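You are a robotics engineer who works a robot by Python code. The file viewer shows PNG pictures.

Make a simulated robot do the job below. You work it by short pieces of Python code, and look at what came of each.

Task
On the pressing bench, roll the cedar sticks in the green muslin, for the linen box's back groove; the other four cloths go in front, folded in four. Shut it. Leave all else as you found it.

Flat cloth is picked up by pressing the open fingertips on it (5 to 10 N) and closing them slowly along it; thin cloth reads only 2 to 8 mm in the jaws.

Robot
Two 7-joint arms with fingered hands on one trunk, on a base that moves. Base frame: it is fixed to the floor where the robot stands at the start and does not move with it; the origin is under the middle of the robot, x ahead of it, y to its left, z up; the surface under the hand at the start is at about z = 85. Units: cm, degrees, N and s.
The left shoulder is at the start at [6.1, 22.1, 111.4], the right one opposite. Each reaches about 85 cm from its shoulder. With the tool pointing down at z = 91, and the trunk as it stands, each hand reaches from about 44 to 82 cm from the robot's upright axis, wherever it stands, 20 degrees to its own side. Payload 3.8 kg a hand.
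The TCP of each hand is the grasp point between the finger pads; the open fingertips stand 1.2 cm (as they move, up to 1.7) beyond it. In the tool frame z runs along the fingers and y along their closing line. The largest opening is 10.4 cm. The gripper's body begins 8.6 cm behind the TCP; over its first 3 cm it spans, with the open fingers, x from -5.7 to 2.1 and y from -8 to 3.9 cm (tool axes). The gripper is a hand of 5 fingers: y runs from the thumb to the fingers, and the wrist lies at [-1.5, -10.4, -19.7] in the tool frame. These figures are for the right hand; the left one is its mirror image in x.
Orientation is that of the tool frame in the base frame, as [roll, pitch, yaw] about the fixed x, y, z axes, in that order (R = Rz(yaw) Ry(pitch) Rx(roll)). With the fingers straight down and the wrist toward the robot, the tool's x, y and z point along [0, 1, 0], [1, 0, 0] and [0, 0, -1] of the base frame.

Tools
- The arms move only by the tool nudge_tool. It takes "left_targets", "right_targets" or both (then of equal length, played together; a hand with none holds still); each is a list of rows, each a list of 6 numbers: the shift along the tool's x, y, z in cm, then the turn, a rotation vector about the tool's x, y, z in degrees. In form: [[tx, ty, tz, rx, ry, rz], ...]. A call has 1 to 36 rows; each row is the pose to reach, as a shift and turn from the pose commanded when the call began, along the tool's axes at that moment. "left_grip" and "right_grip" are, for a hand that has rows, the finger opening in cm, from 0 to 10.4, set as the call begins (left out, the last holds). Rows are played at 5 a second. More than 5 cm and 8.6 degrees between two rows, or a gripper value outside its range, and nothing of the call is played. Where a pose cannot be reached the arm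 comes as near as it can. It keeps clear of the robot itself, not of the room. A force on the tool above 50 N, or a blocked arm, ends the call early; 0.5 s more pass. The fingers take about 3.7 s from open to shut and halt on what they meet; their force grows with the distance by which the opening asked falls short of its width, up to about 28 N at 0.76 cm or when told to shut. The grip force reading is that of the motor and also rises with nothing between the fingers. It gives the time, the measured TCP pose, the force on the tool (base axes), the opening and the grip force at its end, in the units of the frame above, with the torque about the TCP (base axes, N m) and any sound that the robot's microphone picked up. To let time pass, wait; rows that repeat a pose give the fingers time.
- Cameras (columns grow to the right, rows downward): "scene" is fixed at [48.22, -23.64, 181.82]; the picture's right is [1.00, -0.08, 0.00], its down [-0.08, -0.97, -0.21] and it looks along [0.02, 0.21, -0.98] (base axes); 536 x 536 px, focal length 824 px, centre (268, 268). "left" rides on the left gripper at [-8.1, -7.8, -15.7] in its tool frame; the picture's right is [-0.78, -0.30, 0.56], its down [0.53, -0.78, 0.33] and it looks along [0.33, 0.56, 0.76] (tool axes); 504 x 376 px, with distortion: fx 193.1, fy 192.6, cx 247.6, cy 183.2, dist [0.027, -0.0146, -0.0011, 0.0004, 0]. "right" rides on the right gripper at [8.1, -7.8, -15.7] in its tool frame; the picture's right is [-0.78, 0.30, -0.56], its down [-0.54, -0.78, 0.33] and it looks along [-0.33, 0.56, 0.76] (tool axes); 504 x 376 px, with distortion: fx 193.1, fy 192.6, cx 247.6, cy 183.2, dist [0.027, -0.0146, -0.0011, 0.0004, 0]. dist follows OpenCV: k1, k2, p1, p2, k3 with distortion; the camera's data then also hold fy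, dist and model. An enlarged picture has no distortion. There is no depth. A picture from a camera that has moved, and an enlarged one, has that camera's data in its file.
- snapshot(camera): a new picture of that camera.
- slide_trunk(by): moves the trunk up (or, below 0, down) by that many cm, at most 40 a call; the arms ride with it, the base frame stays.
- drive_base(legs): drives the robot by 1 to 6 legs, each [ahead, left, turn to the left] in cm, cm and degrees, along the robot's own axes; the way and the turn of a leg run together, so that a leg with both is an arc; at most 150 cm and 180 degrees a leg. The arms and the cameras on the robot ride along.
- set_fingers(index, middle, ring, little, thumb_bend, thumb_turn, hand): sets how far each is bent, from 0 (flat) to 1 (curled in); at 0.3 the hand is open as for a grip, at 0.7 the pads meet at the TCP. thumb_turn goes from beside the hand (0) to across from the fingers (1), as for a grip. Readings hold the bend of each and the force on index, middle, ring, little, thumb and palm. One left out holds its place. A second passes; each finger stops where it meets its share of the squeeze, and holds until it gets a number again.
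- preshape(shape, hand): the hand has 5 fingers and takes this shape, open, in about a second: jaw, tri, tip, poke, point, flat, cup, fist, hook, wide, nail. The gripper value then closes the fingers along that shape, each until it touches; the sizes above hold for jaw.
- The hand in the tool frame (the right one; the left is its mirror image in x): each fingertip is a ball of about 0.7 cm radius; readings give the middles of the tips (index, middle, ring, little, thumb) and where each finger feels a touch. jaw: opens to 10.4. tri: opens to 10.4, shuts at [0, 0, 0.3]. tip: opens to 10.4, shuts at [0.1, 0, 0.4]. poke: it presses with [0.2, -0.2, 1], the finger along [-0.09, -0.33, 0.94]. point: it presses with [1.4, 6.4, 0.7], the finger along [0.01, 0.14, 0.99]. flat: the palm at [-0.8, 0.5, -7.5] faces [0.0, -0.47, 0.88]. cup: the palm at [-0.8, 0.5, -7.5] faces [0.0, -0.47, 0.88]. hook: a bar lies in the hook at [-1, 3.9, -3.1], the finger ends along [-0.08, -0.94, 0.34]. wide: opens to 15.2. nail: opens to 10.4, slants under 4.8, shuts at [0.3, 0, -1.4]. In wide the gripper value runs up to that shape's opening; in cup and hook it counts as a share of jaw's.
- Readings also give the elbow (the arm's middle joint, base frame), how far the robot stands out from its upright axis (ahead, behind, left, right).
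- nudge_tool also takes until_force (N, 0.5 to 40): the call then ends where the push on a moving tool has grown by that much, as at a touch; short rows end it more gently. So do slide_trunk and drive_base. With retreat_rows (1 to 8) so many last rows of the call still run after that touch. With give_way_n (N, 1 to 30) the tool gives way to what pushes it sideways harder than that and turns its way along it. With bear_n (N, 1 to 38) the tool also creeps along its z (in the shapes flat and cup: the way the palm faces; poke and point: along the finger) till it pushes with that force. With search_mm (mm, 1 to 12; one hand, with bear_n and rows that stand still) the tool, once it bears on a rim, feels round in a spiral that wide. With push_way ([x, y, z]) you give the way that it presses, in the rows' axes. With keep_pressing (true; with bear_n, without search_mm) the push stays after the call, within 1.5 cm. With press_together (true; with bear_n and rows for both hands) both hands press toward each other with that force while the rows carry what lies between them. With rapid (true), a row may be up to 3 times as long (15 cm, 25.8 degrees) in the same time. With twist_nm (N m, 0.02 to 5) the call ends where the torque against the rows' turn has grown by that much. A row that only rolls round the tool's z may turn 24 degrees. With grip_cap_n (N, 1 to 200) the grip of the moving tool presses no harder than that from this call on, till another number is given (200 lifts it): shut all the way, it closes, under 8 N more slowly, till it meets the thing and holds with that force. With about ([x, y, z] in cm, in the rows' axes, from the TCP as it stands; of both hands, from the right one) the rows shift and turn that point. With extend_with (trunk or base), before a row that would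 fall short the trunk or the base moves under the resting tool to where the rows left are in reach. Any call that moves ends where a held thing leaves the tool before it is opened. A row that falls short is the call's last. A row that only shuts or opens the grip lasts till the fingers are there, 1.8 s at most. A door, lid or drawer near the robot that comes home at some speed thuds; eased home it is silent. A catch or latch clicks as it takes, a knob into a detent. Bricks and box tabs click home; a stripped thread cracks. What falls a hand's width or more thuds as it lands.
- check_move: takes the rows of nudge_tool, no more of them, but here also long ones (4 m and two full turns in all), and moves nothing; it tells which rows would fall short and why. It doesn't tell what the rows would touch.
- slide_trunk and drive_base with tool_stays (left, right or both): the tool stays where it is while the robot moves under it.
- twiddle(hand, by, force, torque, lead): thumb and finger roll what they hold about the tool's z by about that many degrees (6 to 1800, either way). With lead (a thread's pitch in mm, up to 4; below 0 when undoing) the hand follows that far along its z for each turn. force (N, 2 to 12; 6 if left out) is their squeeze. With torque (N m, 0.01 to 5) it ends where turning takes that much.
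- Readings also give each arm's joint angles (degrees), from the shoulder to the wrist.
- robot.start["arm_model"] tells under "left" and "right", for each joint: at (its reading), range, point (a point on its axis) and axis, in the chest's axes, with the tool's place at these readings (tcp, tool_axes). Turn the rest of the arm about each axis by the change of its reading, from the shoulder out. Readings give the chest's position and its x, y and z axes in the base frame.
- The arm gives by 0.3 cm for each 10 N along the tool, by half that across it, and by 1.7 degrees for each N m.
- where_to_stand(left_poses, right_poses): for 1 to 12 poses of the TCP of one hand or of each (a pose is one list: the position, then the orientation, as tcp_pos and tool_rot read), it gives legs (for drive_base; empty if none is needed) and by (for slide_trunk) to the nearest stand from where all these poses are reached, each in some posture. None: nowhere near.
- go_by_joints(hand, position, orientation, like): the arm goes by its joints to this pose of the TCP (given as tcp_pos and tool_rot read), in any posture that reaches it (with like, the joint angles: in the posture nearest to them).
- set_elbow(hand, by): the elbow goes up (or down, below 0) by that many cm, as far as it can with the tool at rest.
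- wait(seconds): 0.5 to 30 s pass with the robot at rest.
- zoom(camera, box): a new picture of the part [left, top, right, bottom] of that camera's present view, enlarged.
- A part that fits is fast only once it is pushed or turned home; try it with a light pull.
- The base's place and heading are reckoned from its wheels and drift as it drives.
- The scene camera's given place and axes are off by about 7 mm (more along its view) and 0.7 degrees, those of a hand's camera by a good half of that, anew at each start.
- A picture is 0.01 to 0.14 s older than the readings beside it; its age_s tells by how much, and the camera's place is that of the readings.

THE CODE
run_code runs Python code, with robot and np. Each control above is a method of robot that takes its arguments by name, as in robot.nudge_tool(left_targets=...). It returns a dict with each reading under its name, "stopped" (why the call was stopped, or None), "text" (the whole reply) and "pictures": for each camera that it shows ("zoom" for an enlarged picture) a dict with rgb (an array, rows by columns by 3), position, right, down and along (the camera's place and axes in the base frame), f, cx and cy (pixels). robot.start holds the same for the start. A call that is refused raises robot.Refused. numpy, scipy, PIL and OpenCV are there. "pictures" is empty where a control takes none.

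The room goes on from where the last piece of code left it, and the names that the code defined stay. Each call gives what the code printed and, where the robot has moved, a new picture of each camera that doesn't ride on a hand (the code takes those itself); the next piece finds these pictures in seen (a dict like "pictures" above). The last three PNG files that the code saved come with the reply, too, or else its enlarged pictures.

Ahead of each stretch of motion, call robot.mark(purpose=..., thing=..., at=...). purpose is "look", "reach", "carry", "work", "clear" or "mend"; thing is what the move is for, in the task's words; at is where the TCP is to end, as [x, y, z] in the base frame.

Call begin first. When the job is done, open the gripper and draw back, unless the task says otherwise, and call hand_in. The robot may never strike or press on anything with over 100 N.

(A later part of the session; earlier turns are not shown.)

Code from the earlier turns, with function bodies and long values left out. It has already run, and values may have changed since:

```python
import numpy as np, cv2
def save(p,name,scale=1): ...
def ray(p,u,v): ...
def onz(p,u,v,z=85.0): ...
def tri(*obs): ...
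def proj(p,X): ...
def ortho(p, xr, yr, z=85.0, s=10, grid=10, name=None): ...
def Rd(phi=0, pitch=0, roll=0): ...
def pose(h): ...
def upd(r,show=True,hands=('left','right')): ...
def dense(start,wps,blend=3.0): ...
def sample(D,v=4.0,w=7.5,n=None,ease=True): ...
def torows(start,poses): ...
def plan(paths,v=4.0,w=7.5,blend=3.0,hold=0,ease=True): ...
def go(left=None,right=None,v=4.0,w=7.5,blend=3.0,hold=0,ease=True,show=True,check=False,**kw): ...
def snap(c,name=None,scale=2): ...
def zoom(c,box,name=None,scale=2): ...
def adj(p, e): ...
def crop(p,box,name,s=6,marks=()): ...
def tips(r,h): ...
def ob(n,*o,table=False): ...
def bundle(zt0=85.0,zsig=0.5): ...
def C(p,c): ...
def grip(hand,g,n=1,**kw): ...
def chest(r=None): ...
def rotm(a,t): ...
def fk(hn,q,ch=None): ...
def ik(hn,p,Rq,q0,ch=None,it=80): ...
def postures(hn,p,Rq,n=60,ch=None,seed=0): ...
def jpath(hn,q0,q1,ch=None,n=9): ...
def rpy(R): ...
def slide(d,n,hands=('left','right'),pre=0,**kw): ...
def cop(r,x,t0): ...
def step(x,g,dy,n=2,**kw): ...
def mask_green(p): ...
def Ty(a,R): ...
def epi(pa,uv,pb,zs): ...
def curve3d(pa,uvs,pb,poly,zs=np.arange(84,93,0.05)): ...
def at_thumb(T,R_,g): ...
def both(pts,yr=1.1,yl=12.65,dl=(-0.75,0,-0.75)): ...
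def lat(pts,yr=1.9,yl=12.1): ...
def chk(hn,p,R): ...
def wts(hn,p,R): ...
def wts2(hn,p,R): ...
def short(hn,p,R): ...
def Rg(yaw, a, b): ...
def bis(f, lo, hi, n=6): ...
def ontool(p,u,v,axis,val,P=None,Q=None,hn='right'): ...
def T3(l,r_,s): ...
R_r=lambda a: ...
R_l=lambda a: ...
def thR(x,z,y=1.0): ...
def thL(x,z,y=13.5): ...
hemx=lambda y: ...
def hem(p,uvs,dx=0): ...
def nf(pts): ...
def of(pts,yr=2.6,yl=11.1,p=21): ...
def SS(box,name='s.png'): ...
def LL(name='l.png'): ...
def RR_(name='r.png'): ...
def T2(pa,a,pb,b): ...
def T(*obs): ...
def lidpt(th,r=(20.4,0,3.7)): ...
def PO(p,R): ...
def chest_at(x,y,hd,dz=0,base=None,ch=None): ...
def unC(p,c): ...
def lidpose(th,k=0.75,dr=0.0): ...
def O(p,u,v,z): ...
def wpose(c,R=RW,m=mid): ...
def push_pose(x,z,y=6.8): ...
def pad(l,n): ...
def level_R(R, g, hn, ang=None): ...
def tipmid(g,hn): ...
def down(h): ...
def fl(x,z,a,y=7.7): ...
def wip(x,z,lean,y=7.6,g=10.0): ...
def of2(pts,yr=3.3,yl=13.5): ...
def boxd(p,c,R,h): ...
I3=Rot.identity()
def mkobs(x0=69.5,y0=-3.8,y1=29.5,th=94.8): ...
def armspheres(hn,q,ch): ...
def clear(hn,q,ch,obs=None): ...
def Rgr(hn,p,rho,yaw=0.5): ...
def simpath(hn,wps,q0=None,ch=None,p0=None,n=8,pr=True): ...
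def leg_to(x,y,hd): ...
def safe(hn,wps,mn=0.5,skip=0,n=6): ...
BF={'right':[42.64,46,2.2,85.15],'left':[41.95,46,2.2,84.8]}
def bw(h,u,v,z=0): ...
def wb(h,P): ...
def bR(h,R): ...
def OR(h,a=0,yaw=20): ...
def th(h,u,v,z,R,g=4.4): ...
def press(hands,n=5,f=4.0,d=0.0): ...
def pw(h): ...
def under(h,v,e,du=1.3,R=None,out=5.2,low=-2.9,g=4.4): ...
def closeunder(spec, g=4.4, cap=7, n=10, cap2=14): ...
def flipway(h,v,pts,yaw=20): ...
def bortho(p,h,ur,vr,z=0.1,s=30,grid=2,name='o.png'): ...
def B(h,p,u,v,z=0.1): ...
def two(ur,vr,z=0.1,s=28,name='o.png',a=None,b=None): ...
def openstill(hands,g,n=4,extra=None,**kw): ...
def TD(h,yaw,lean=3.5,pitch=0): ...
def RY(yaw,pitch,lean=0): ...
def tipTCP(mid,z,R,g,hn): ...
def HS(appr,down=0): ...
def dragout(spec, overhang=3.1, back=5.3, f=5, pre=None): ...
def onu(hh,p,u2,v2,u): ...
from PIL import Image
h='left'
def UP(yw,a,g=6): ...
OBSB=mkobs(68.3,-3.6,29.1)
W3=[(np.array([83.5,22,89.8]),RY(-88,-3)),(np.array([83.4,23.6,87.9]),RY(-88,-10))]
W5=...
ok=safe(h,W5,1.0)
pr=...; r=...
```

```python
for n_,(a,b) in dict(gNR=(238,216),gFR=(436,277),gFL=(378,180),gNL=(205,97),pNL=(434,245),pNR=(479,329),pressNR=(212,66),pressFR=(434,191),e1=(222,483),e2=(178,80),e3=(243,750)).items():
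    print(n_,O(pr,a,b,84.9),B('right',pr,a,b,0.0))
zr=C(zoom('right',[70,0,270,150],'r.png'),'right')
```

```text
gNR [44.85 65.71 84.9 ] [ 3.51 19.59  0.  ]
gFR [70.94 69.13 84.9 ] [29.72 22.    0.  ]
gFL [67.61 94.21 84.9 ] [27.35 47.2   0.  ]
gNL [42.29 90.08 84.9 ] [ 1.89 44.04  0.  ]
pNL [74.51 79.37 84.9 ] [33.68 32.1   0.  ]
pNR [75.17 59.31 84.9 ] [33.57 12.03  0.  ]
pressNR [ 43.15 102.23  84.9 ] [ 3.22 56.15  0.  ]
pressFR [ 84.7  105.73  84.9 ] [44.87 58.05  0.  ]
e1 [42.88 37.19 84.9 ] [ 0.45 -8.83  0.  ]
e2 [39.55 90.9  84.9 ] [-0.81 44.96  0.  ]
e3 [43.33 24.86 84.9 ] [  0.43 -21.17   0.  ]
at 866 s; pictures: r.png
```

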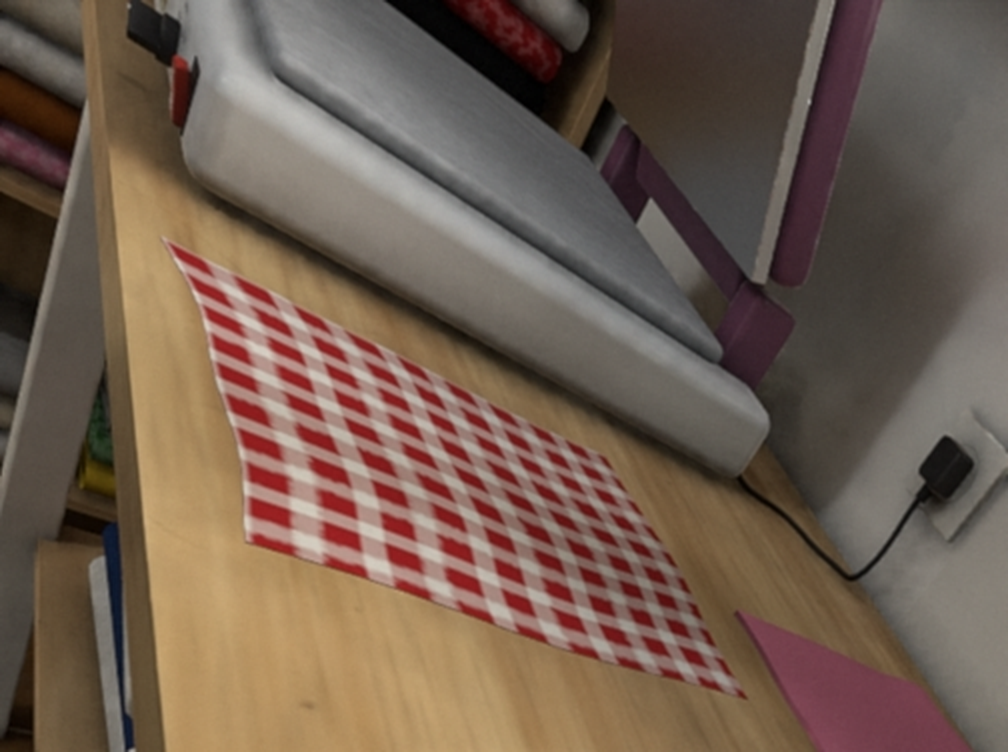

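```python
OBSB['press']=(np.array([63.5,126,90.0]),I3,np.array([23,24,5.3])); OBSB['presslid']=(np.array([86,126,112.0]),I3,np.array([7,22,25]))
r=upd(robot.drive_base(legs=[leg_to(-0.7,74.5,2.2)]))
print(r['robot x, y, heading'],r['left_joint angles'],r['left_elbow'])
pl=LL(); pr=RR_(); two((-6,36),(12,54),0.1,s=16)
```

```text
t 868.9 stopped: None
  left [ 69.46  68.04 110.03] [155.    0.   58.1] F [-0.1 -0.6 -0.3] gap 3.47 gf 0.0 ff [0.0, 0.0, 0.1, 0.1, 0.0, 0.0]
  right [47.92 54.66 97.95] [155.1   0.1 147.1] F [0.2 0.5 0.5] gap 4.26 gf 0.0 ff [0.0, 0.0, 0.0, 0.1, 0.1, 0.0]
[-0.81, 74.98, 2.3] [94.2, 10.8, -78.5, 62.2, 60.7, -40.5, 25.6] [31.32, 101.0, 118.61]
at 869 s; pictures: scene, l.png, r.png, o.png
```

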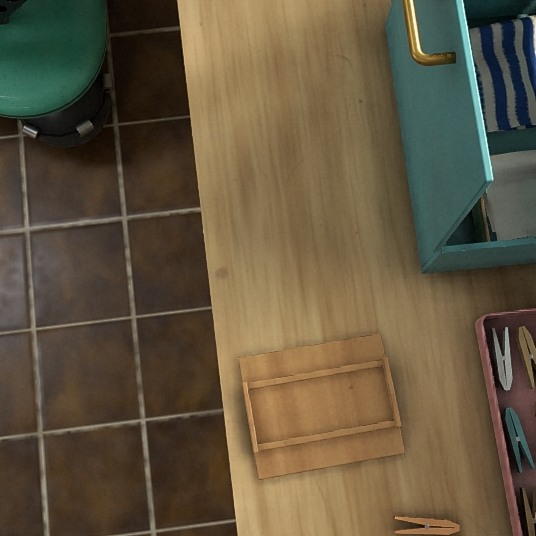

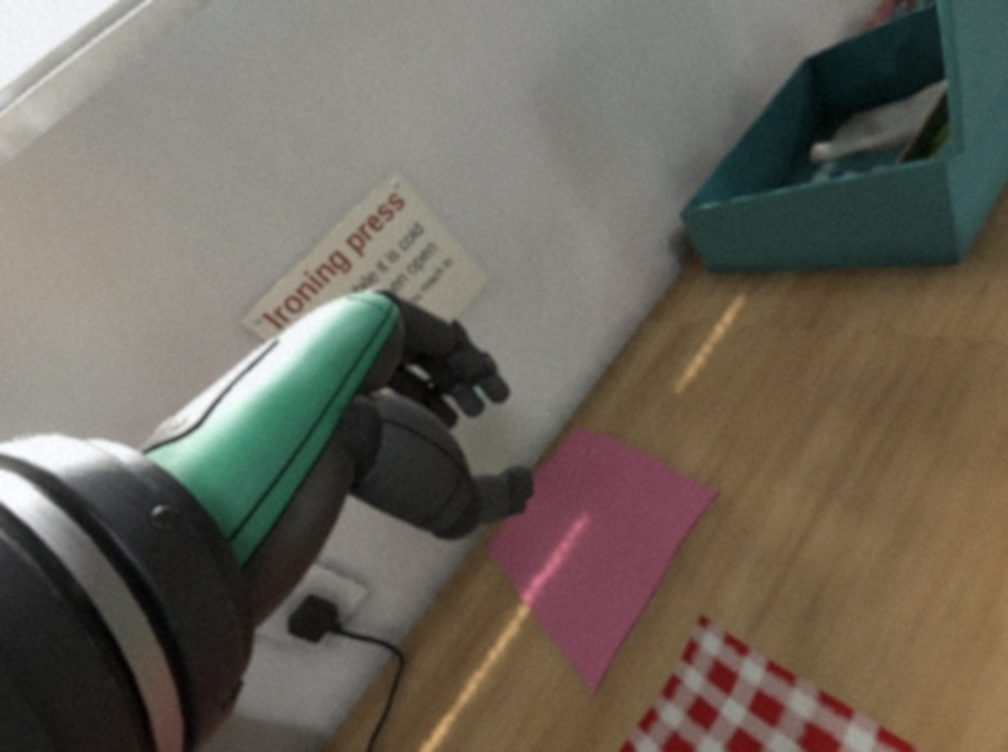

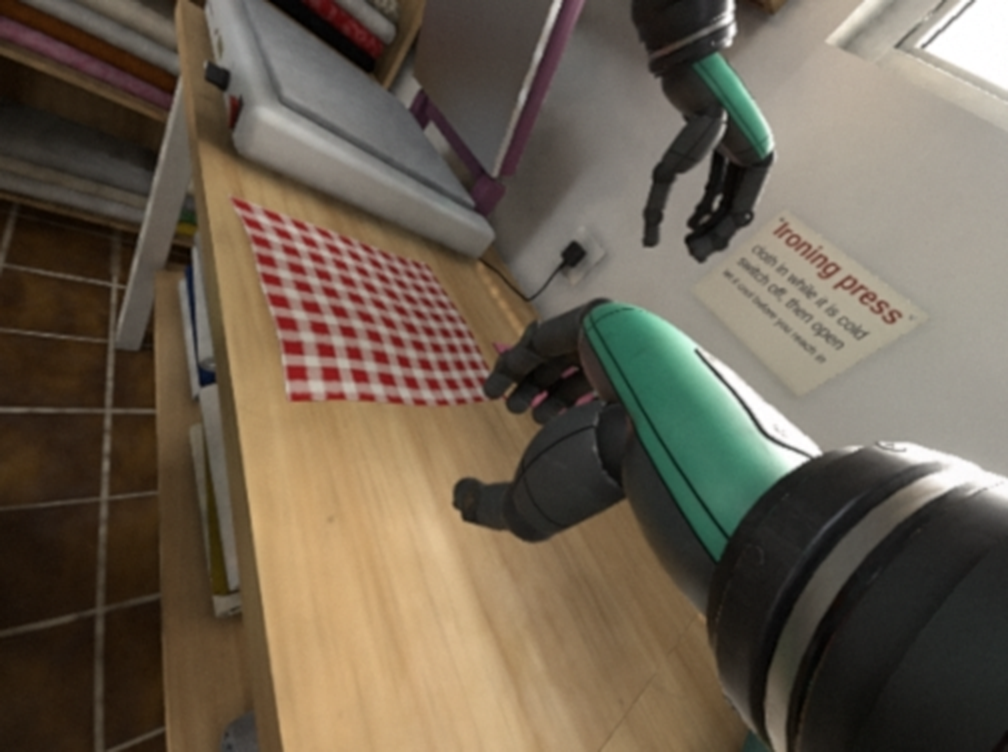

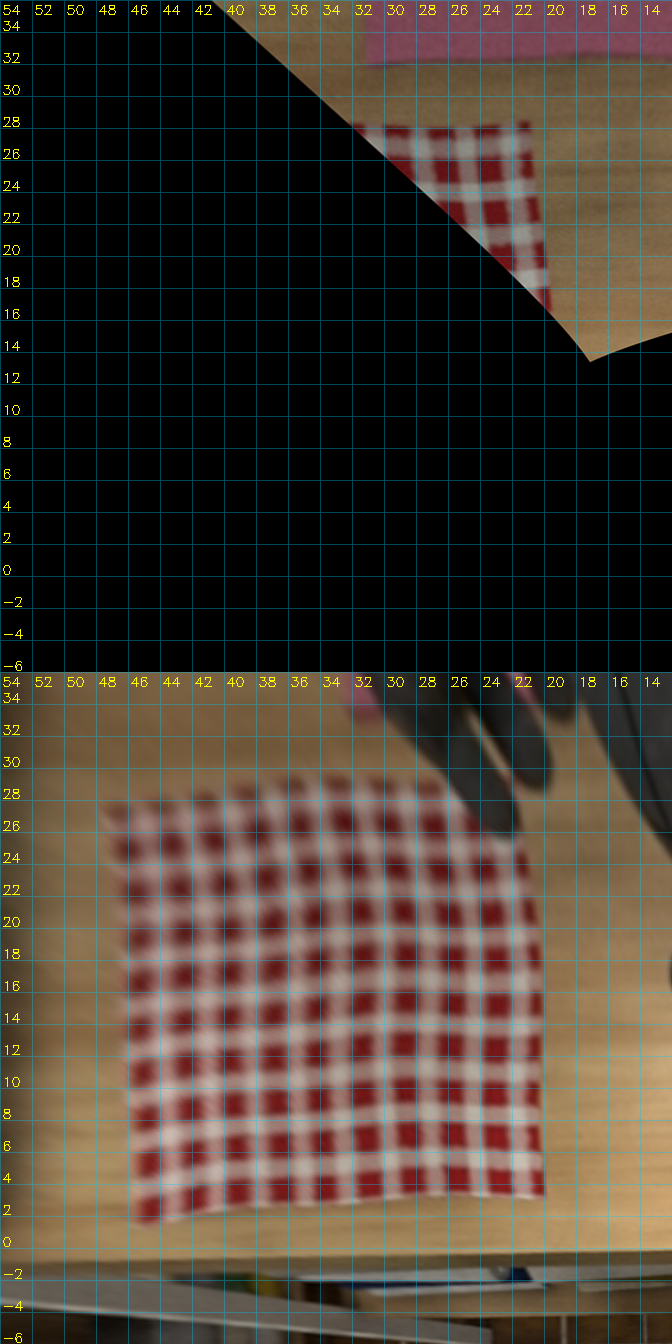

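```python
BF['right'][0]-=0.74; BF['left'][0]-=0.85
WL=[(bw('left',18,34,17),OR('left',-34,24)),th('left',8.2,42.4,5.0,OR('left',-32))]
WR=[(bw('right',9,16,11),OR('right',-34,36)),th('right',8.8,23.2,5.0,OR('right',-32))]
r=go(left=WL,right=WR,check=True); ok=safe('left',WL,2); simpath('left',WL)
if ok and 'short' not in r['text']:
    robot.mark(purpose='reach',thing='gingham cloth',at=list(map(float,WL[-1][0])))
    r=go(left=WL,right=WR,v=3.6,w=7,blend=5,left_grip=4.4,right_grip=4.4)
    pl=LL(); pr=RR_(); two((-4,32),(14,52),0.1,s=19)
```

```text
10 rows: every row is in reach
left fingertips at the last pose, as now bent (base frame): [[51.8, 87.4, 92.5], [52.2, 89.0, 92.4], [52.5, 90.7, 92.3], [52.5, 92.5, 93.1], [47.7, 88.7, 90.1]]
right fingertips at the last pose, as now bent (base frame): [[54.0, 71.3, 92.9], [54.6, 69.8, 92.6], [55.0, 68.2, 92.7], [55.1, 66.3, 93.5], [49.2, 69.6, 89.9]]
worst (5.4, 'adapt', 'press') err 0.0
[ 57.4  80.7 101.8] [ 74.  47. -74. 112.  25. -45.  71.] 0.0 [ 22. 117. 111.] (15.0, 'fore', 'press')
[49.7 88.4 91.5] [ 53.  64. -74. 125.  -4. -40.  88.] 0.0 [ 13. 123. 109.] (5.4, 'adapt', 'press')
t 871.6 stopped: None
  left [49.73 88.36 91.57] [149.1  10.5  74.8] F [0.1 0.  0.1] gap 4.4 gf 0.0 ff [0.0, 0.0, 0.0, 0.1, 0.1, 0.0]
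  right [51.59 70.07 91.64] [149.2 -10.5 109.5] F [0.2 0.4 0.4] gap 4.26 gf 0.1 ff [0.0, 0.1, 0.0, 0.0, 0.0, 0.0]
  >> left joints allow a turn about the tool's z of: [320.0, -120.0]
  >> right joints allow a turn about the tool's z of: [60.0, -240.0]
at 872 s; pictures: scene, l.png, r.png, o.png
```

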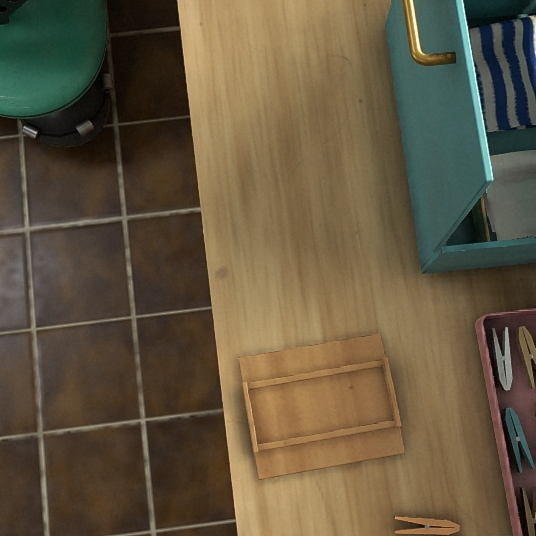

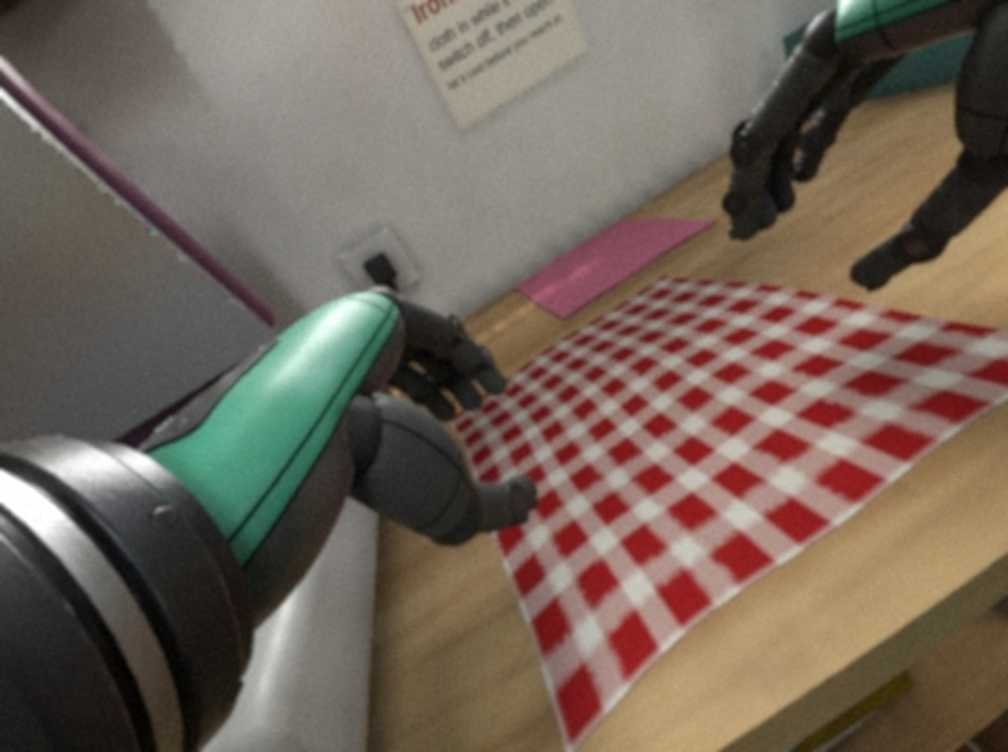

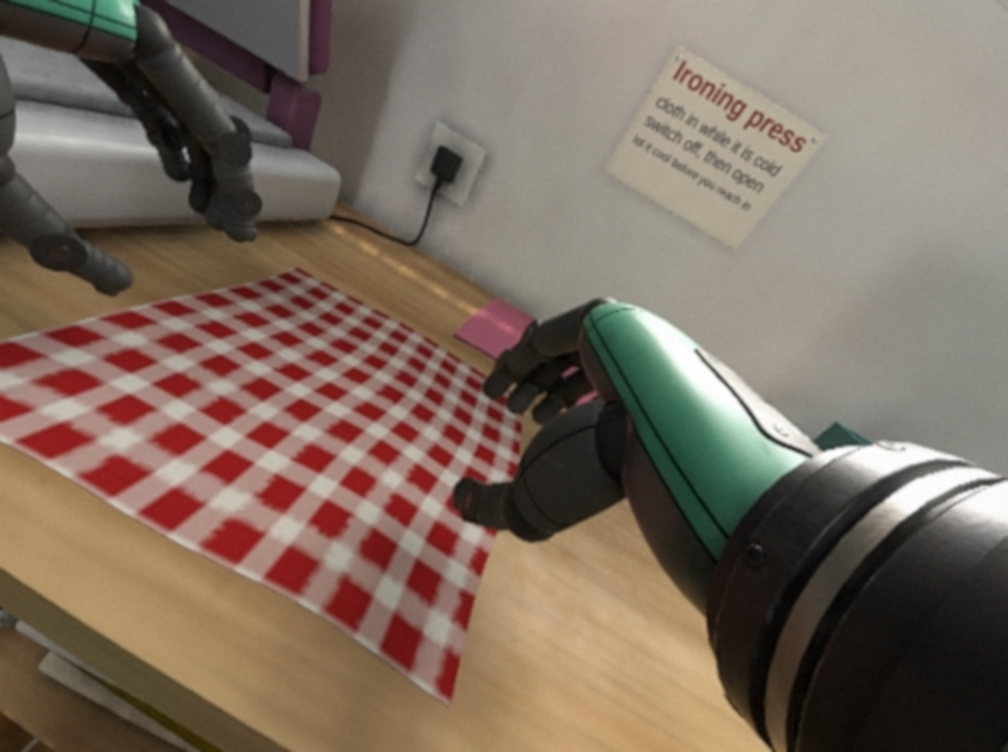

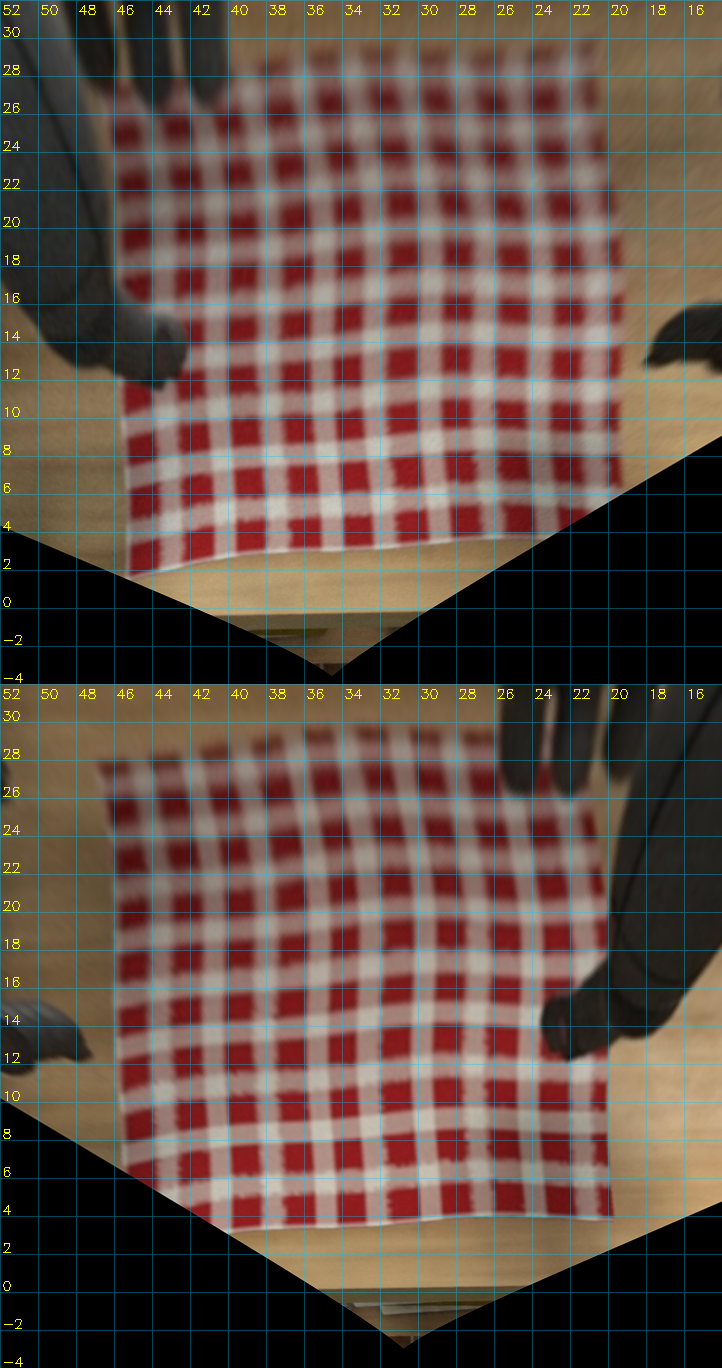

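```python
BF['left'][0]-=0.25; BF['right'][0]+=0.15
spec={'left':(2.6,42.6,41.7),'right':(3.7,23.0,21.9)}
W={hh:[th(hh,uh+5.0,v0,1.25 if hh=='left' else 1.15,OR(hh,-27))] for hh,(uh,v0,v1) in spec.items()}
print(safe('left',W['left'],1.5))
r=go(**W,v=2.0)
hs=('left','right')
r=upd(robot.nudge_tool(left_targets=[[0]*6]*4,right_targets=[[0]*6]*4,bear_n=5,push_way=pw('left')),True,hs)
for hh in hs: print(hh,wb(hh,tips(r,hh)[4]))
d={hh:bw(hh,-(uh+2.7),v1-v0)-bw(hh,0,0) for hh,(uh,v0,v1) in spec.items()}
robot.mark(purpose='work',thing='gingham cloth (slide its hem over the edge)',at=list(map(float,pose('left')[0]+d['left'])))
r=slide(d,7,hs,bear_n=5,push_way=pw('left'))
for hh in hs: print(hh,wb(hh,tips(r,hh)[4]))
pl=LL(); pr=RR_(); two((-6,28),(14,52),0.1,s=19)
```

```text
worst (4.8, 'adapt', 'press') err 0.03
True
t 872.8 stopped: None
  left [48.66 88.63 88.  ] [144.8   8.8  74.6] F [ 0.  -0.2  0.2] gap 4.4 gf 0.0 ff [0.0, 0.0, 0.1, 0.0, 0.0, 0.1]
  right [51.56 69.79 88.08] [144.7  -9.  110.4] F [0.2 0.4 0.9] gap 4.26 gf 0.1 ff [0.0, 0.0, 0.0, 0.1, 0.0, 0.0]
  >> left joints allow a turn about the tool's z of: [310.0, -130.0]
  >> right joints allow a turn about the tool's z of: [30.0, -40.0]
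t 874.1 stopped: None
  left [48.53 88.47 87.53] [144.9   8.9  74.5] F [-0.8  0.5  4.4] gap 4.23 gf 0.0 ff [0.0, 0.0, 0.1, 0.0, 0.1, 0.0]
  right [51.43 69.81 87.85] [144.8  -9.  110.4] F [ 0.5 -0.1  4.3] gap 4.37 gf 0.0 ff [0.0, 0.0, 0.0, 0.0, 0.0, 0.0]
  >> left joints allow a turn about the tool's z of: [310.0, -120.0]
  >> right joints allow a turn about the tool's z of: [30.0, -40.0]
left [ 7.66 42.55  0.9 ]
right [ 8.69 22.99  1.21]
t 876.0 stopped: None
  left [43.36 87.38 87.75] [144.7   8.9  74.5] F [1.5 0.3 5.9] gap 4.54 gf 0.0 ff [0.0, 0.0, 0.0, 0.0, 0.1, 0.0]
  right [45.17 68.54 87.96] [144.7  -9.  110.3] F [1.7 0.9 5.5] gap 4.48 gf 0.0 ff [0.0, 0.1, 0.0, 0.1, 0.0, 0.0]
  >> left joints allow a turn about the tool's z of: [310.0, -130.0]
  >> right joints allow a turn about the tool's z of: [30.0, -50.0]
   torque left [0.06, 0.14, 0.02] None
   torque right [-0.1, 0.12, 0.0] None
left [ 2.08 41.67  0.96]
right [ 2.29 21.94  1.14]
at 876 s; pictures: scene, l.png, r.png, o.png
```

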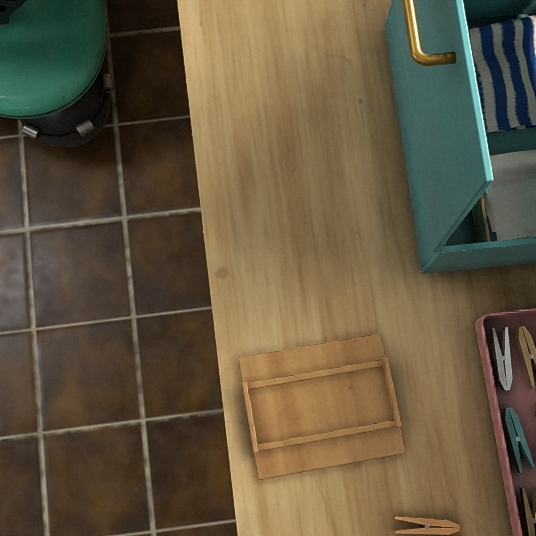

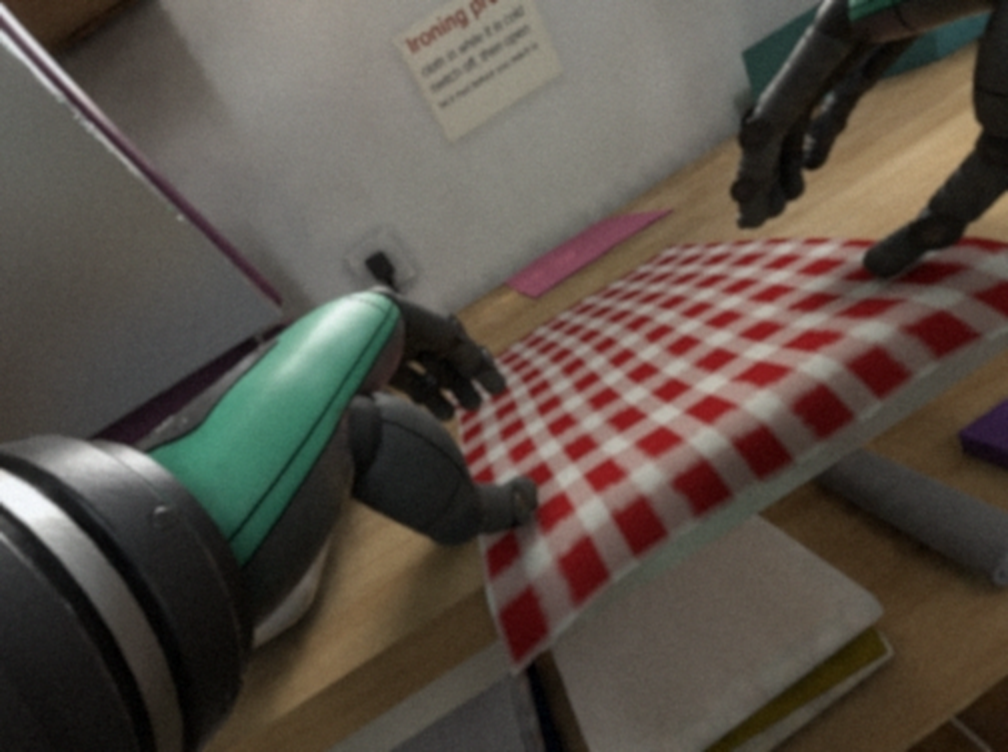

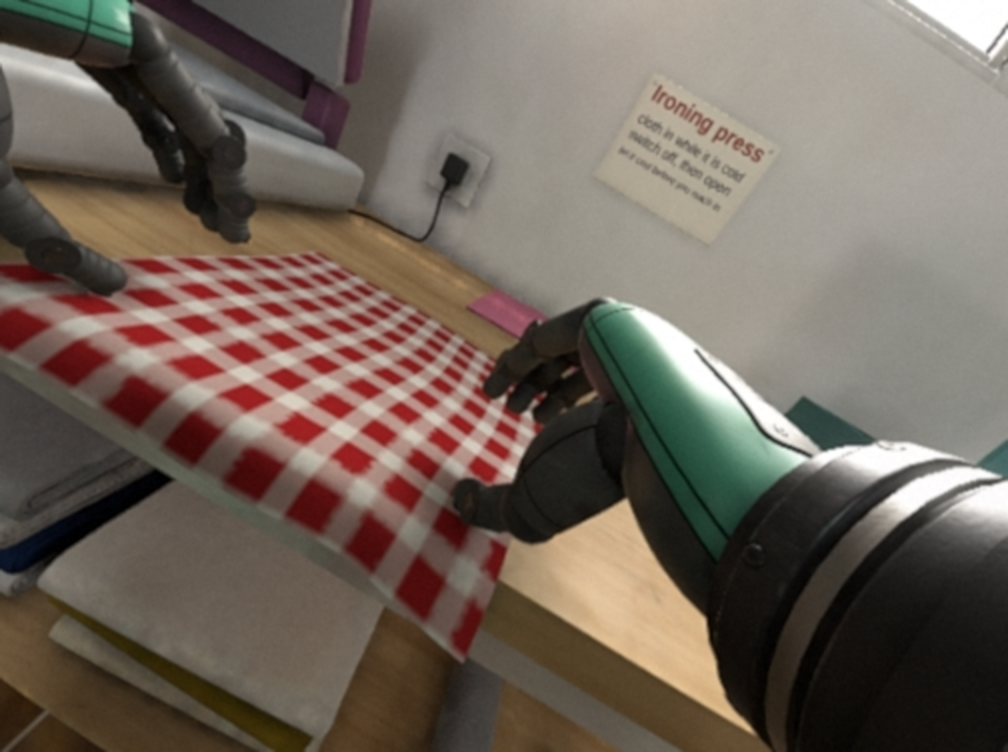

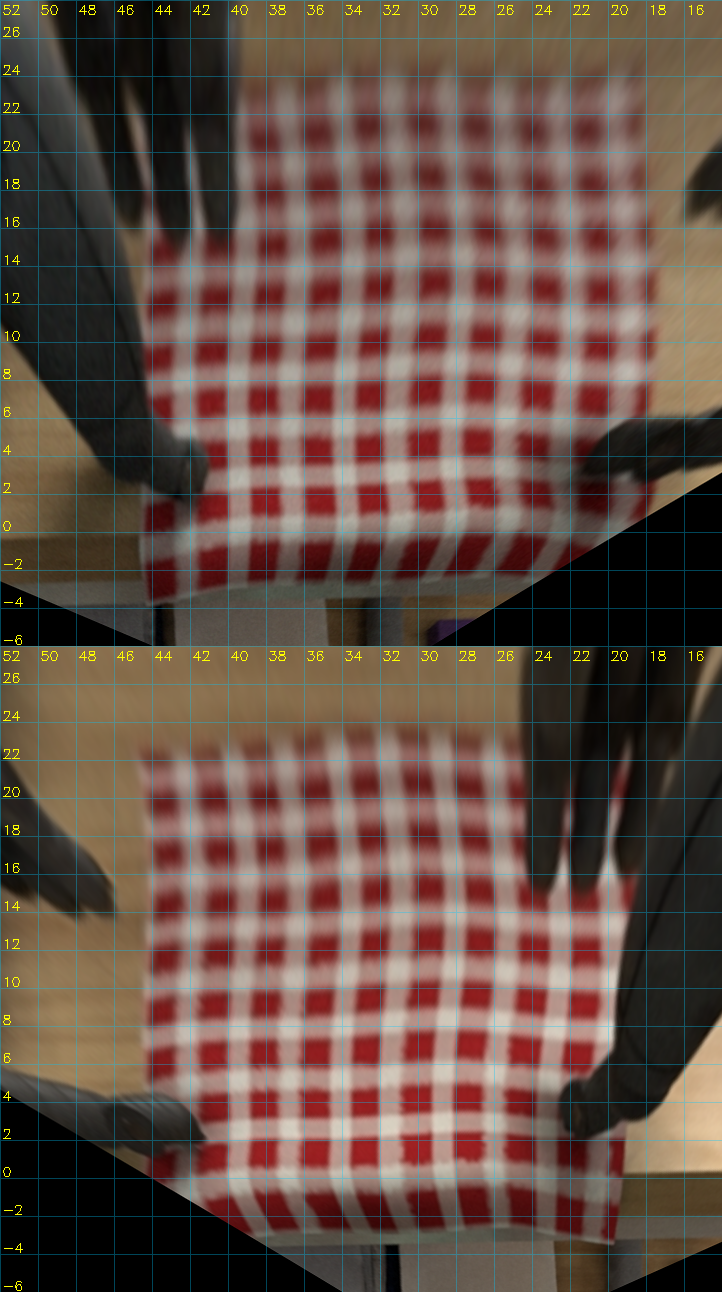

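```python
cl=wb('left',pl['position']); cr=wb('right',pr['position']); print(cl,cr)
def onv(c,u,v,vt):
    p=np.array([u,v,0.1]); t=(vt-c[1])/(p[1]-c[1]); return (c+(p-c)*t).round(2)
print(onv(cl,-2.3,27.1,25.3),onv(cl,-2.0,24.6,22.4),onv(cr,-2.8,35.5,36.7),onv(cr,-3.0,38.0,39.5))
print(onv(cr,-3.4,19.8,19.0),onv(cl,-3.8,44.2,44.8))
for hh,p,pts in (('left',pl,[(517,670),(560,630),(640,563)]),('right',pr,[(465,661),(420,622),(345,550)])):
    for a,b in pts: print(hh,[onu(hh,p,a,b,u) for u in (-1.5,-2.0)])
print(B('left',pl,250,712,0),B('left',pl,480,592,0),B('right',pr,500,583,0),B('right',pr,730,730,0))
```

```text
[-12.38  39.64  12.53] [-12.36  23.81  12.95]
[-0.85 25.3  -1.68] [-0.48 22.4  -1.72] [-1.82 36.7  -1.22] [-2.01 39.5  -1.26]
[-1.61 19.   -2.46] [-2.67 44.8  -1.54]
left [array([-1.5 , 45.33, -3.25]), array([-2.  , 45.07, -2.53])]
left [array([-1.5 , 42.95, -2.59]), array([-2. , 42.8, -1.9])]
left [array([-1.5 , 38.85, -1.74]), array([-2.  , 38.89, -1.09])]
right [array([-1.5 , 18.75, -2.61]), array([-2.  , 18.98, -1.9 ])]
right [array([-1.5 , 21.13, -2.13]), array([-2.  , 21.25, -1.43])]
right [array([-1.5 , 25.15, -1.01]), array([-2.  , 25.09, -0.36])]
[ 0.65 56.3   0.  ] [-0.31 44.95  0.  ] [ 0.23 19.01  0.  ] [0.19 7.78 0.  ]
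at 876 s; pictures: none, as the robot has not moved
```

```python
BF['left'][0]-=0.25; BF['right'][0]+=0.15
g=5.2; V={'left':41.8,'right':22.0}
def UP2(hh,v,low=-3.7,g=5.2,yw=20,a=7):
    P,Q=pose(hh)
    W=[(P+[0,0,1.6],Q),th(hh,-3.4,v,2.4,OR(hh,-14,yw),g),th(hh,-4.7,v,-0.3,OR(hh,-2,yw),g),th(hh,-4.0,v,low,OR(hh,a,yw),g)]
    W2=[th(hh,-1.0,v,low+0.05,OR(hh,a,yw),g),th(hh,-0.95,v,-2.6,OR(hh,a,yw),g),th(hh,-1.25,v,-1.5,OR(hh,a,yw),g),th(hh,-1.8,v,-0.3,OR(hh,a-2,yw),g)]
    return W,W2
A={hh:UP2(hh,V[hh]) for hh in hs}
r=go(left=A['left'][0]+A['left'][1],right=A['right'][0]+A['right'][1],v=1.5,blend=0.6,check=True); ok=safe('left',A['left'][0]+A['left'][1],1.5)
if ok and 'short' not in r['text']:
    robot.mark(purpose='reach',thing='gingham cloth, near hem',at=list(map(float,bw('left',-1.2,41.8,0.7))))
    r=go(left=A['left'][0],right=A['right'][0],v=2.2,w=7,blend=1.2,left_grip=g,right_grip=g)
    zl=C(zoom('left',[170,130,410,310],'l.png'),'left'); zr=C(zoom('right',[94,130,334,310],'r.png'),'right')
```

```text
15 rows: every row is in reach
left fingertips at the last pose, as now bent (base frame): [[39.2, 86.2, 89.9], [39.7, 87.8, 90.0], [39.9, 89.4, 90.3], [39.3, 91.3, 90.9], [36.9, 87.7, 84.5]]
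right fingertips at the last pose, as now bent (base frame): [[41.2, 69.7, 90.0], [41.8, 68.1, 90.1], [42.1, 66.5, 90.4], [41.7, 64.6, 91.0], [39.1, 68.0, 84.7]]
worst (8.5, 'flange', 'press') err 0.0
t 878.6 stopped: None
  left [35.51 87.24 84.05] [112.6  -2.4  72.5] F [ 0.1 -0.2 -0.1] gap 5.32 gf 0.0 ff [0.0, 0.0, 0.0, 0.1, 0.0, 0.0]
  right [37.66 68.34 84.2 ] [112.5   2.6 111.8] F [0.3 0.5 0.4] gap 5.24 gf 0.1 ff [0.0, 0.0, 0.0, 0.0, 0.0, 0.0]
  >> left joints allow a turn about the tool's z of: [90.0, -180.0]
  >> right joints allow a turn about the tool's z of: [10.0, -80.0]
at 879 s; pictures: scene, l.png, r.png
```

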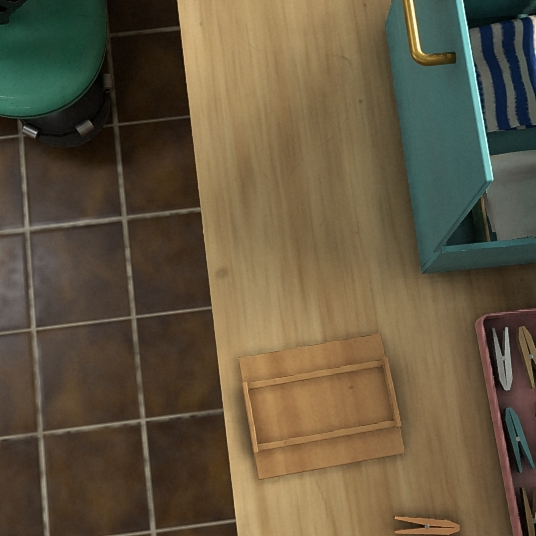

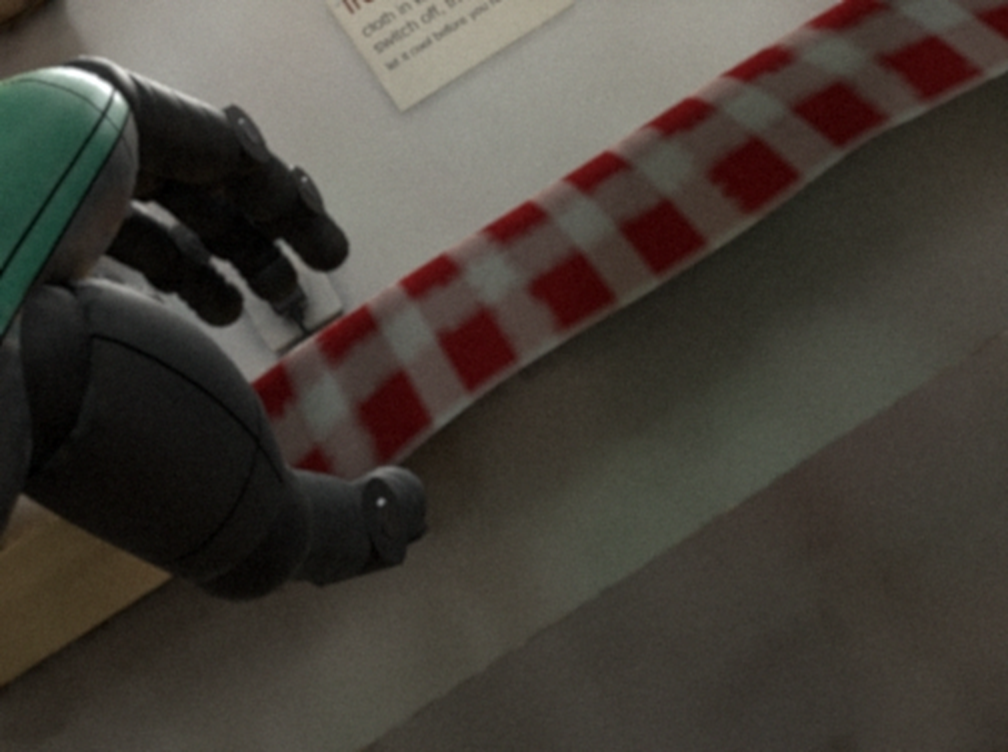

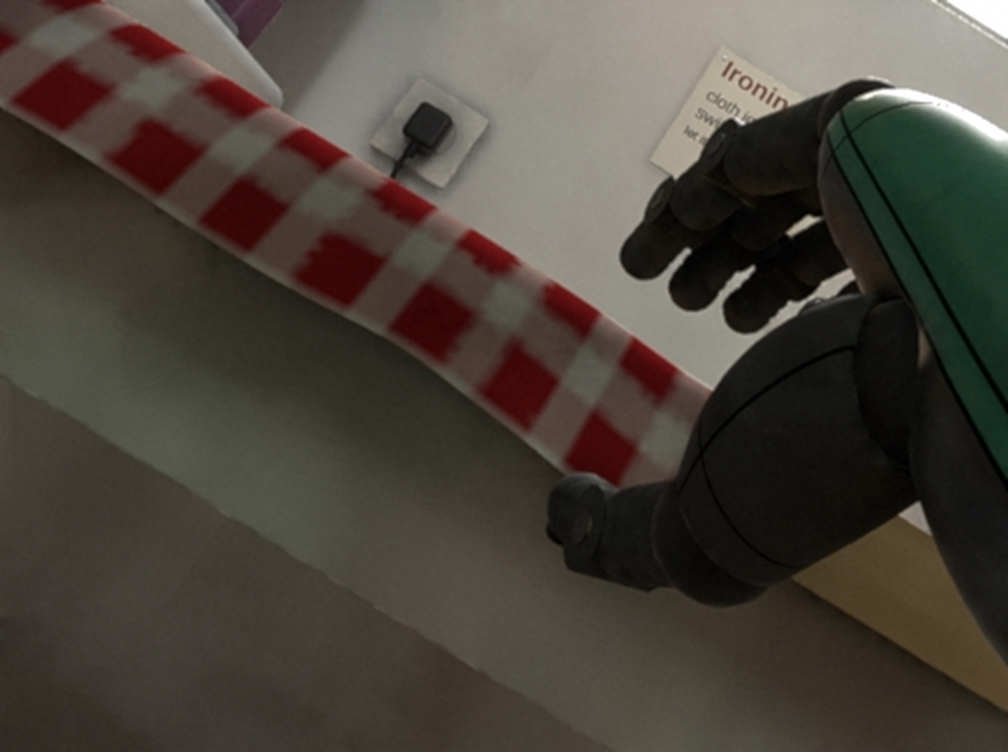

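```python
print(wb('left',zl['position']),wb('right',zr['position']))
# left: lower right corner of 2nd red square from the left
X,e=T((pl,611,577),(zl,431,421)); print('L',wb('left',X),e)
X,e=T((pl,577,607),(zl,388,462)); print('L',wb('left',X),e)
X,e=T((pl,668,538),(zl,516,356)); print('L',wb('left',X),e)
X,e=T((pr,396,594),(zr,567,464)); print('R',wb('right',X),e)
X,e=T((pr,342,549),(zr,484,392)); print('R',wb('right',X),e)
X,e=T((pr,373,575),(zr,530,430)); print('R',wb('right',X),e)
for u in (-0.5,-1,-1.5,-2): print(u,onu('left',zl,400,462,u),onu('right',zr,565,470,u))
print(onu('left',zl,20,676,0),onu('left',zl,30,500,0),onu('right',zr,1000,705,0),onu('right',zr,900,520,0))
```

```text
[-22.43  39.82  -2.27] [-22.53  24.06  -2.01]
L [-0.14 40.16 -3.01] [0.02, 0.02]
L [-0.27 41.88 -3.3 ] [0.17, 0.17]
L [-0.19 37.28 -2.73] [0.08, 0.08]
R [-0.28 22.41 -3.37] [0.02, 0.02]
R [-0.17 25.39 -2.95] [0.09, 0.09]
R [-0.28 23.72 -3.14] [0.01, 0.01]
-0.5 [-0.5  41.42 -3.46] [-0.5  22.41 -3.51]
-1 [-1.   41.38 -3.44] [-1.   22.44 -3.47]
-1.5 [-1.5  41.35 -3.41] [-1.5  22.48 -3.44]
-2 [-2.   41.31 -3.38] [-2.   22.52 -3.4 ]
[ 0.   53.06 -3.05] [-0.   50.82  0.82] [ 0.    9.14 -2.63] [-0.   13.76  0.1 ]
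at 879 s; pictures: none, as the robot has not moved
```

```python
g=7.5
def SW(hh,v,dz=0,yw=20,a=-2):
    W=[th(hh,-3.0,v,-5.2+dz,OR(hh,2,yw),g),th(hh,1.3,v,-5.3+dz,OR(hh,a,yw),g),th(hh,0.95,v,-4.35+dz,OR(hh,a,yw),g)]
    W2=[th(hh,0.1,v,-3.98+dz,OR(hh,a,yw),g),th(hh,-0.65,v,-3.6+dz,OR(hh,a,yw),g),th(hh,-1.2,v,-2.8+dz,OR(hh,a+1,yw),g),th(hh,-1.7,v,-1.7+dz,OR(hh,a+3,yw),g),th(hh,-2.0,v,-0.7+dz,OR(hh,a+6,yw),g)]
    return W,W2
A={'left':SW('left',41.8,0.05),'right':SW('right',22.0,0.2)}
r=go(left=A['left'][0]+A['left'][1],right=A['right'][0]+A['right'][1],v=1.2,blend=0.3,check=True)
if 'short' not in r['text']:
    r=go(left=A['left'][0],right=A['right'][0],v=1.1,w=5,blend=0.3,left_grip=g,right_grip=g,until_force=4)
    for hh in hs: print(hh,wb(hh,tips(r,hh)[4]))
    zl=C(zoom('left',[190,170,390,320],'l.png'),'left'); zr=C(zoom('right',[114,170,314,320],'r.png'),'right')
    for z_,n_ in ((zl,'l.png'),(zr,'r.png')):
        im=np.array(z_['rgb']).astype(float); Image.fromarray((255*(im/255)**0.6).astype(np.uint8)).resize((1008,752),Image.BICUBIC).save(n_)
```

```text
12 rows: every row is in reach
left fingertips at the last pose, as now bent (base frame): [[39.7, 85.9, 91.2], [40.3, 87.5, 91.4], [40.4, 89.1, 91.6], [40.0, 90.9, 92.3], [37.1, 87.5, 85.2]]
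right fingertips at the last pose, as now bent (base frame): [[41.7, 69.9, 91.4], [42.4, 68.3, 91.4], [42.7, 66.7, 91.7], [42.3, 64.9, 92.4], [39.2, 68.1, 85.3]]
t 882.3 stopped: stopped in row 8 (right hand): the force on the tool changed by as much as was asked; the commanded pose now lies on the row's line, as far along as the tool got
  left [41.64 87.19 84.43] [121.    0.6  72.1] F [ 0.1 -0.3 -0.1] gap 7.67 gf 0.0 ff [0.0, 0.1, 0.1, 0.0, 0.1, 0.1]
  right [43.63 68.77 84.57] [121.   -0.8 112.4] F [-3.3 -0.4 -2.6] gap 7.62 gf 0.1 ff [0.0, 0.1, 0.0, 0.1, 0.0, 0.0]
  >> left joints allow a turn about the tool's z of: [120.0, -180.0]
  >> right joints allow a turn about the tool's z of: [10.0, -80.0]
  >> stopped in row 8 (right hand): the force on the tool changed by as much as was asked; the commanded pose now lies on the row's line, as far along as the tool got
left [ 0.94 41.83 -4.49]
right [ 0.8  21.91 -4.63]
at 882 s; pictures: scene, l.png, r.png
```

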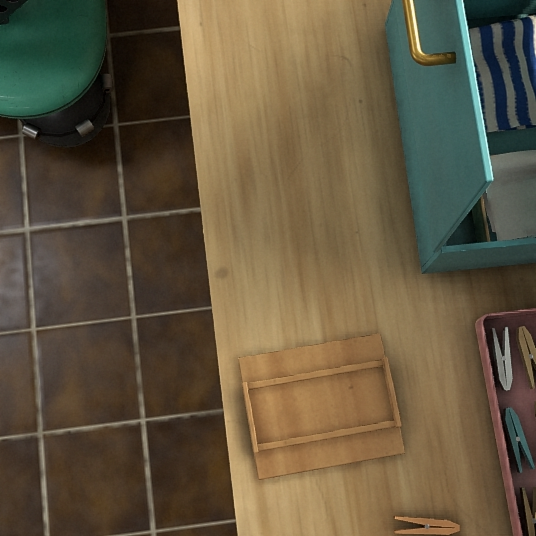

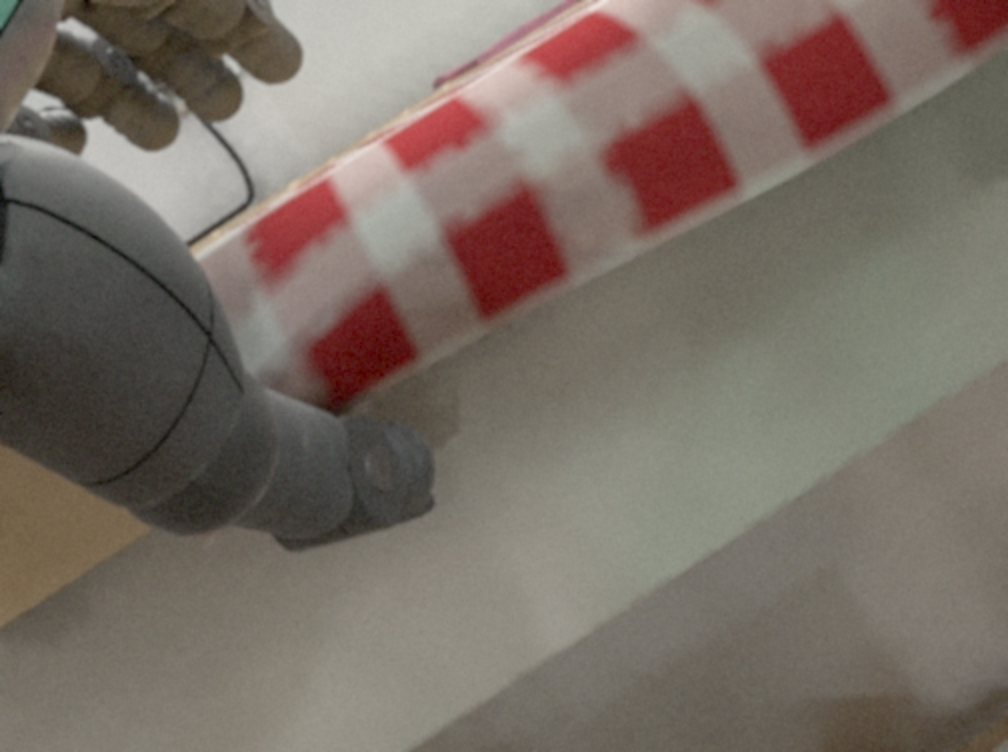

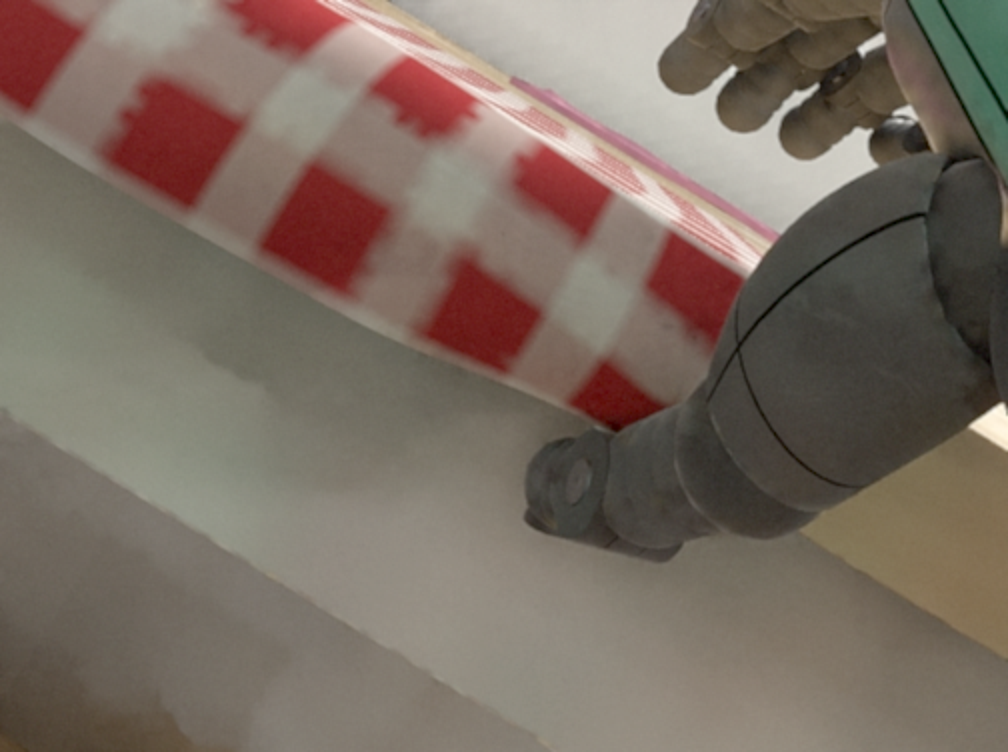

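```python
A={'left':SW('left',41.8,0.05),'right':SW('right',22.0,0.05)}
r=go(left=A['left'][1],right=A['right'][1],v=0.7,w=4,blend=0.3,until_force=6)
for hh in hs: print(hh,wb(hh,tips(r,hh)[4]))
def ZZ():
    zl=C(zoom('left',[190,170,390,320],'l.png'),'left'); zr=C(zoom('right',[114,170,314,320],'r.png'),'right')
    for z_,n_ in ((zl,'l.png'),(zr,'r.png')):
        im=np.array(z_['rgb']).astype(float); Image.fromarray((255*(im/255)**0.7).astype(np.uint8)).resize((1008,752),Image.BICUBIC).save(n_)
    return zl,zr
zl,zr=ZZ()
```

```text
t 885.1 stopped: None
  left [38.24 87.15 88.39] [115.   -1.3  72.2] F [0.3 0.  0.2] gap 7.67 gf 0.0 ff [0.1, 0.0, 0.1, 0.0, 0.0, 0.0]
  right [40.42 68.66 88.49] [115.2   1.5 112. ] F [0.4 0.4 0.4] gap 7.62 gf 0.0 ff [0.0, 0.0, 0.1, 0.1, 0.1, 0.1]
  >> left joints allow a turn about the tool's z of: [270.0, -180.0]
  >> right joints allow a turn about the tool's z of: [10.0, -80.0]
left [-2.   41.89 -0.73]
right [-1.94 21.95 -0.63]
at 885 s; pictures: scene, l.png, r.png
```

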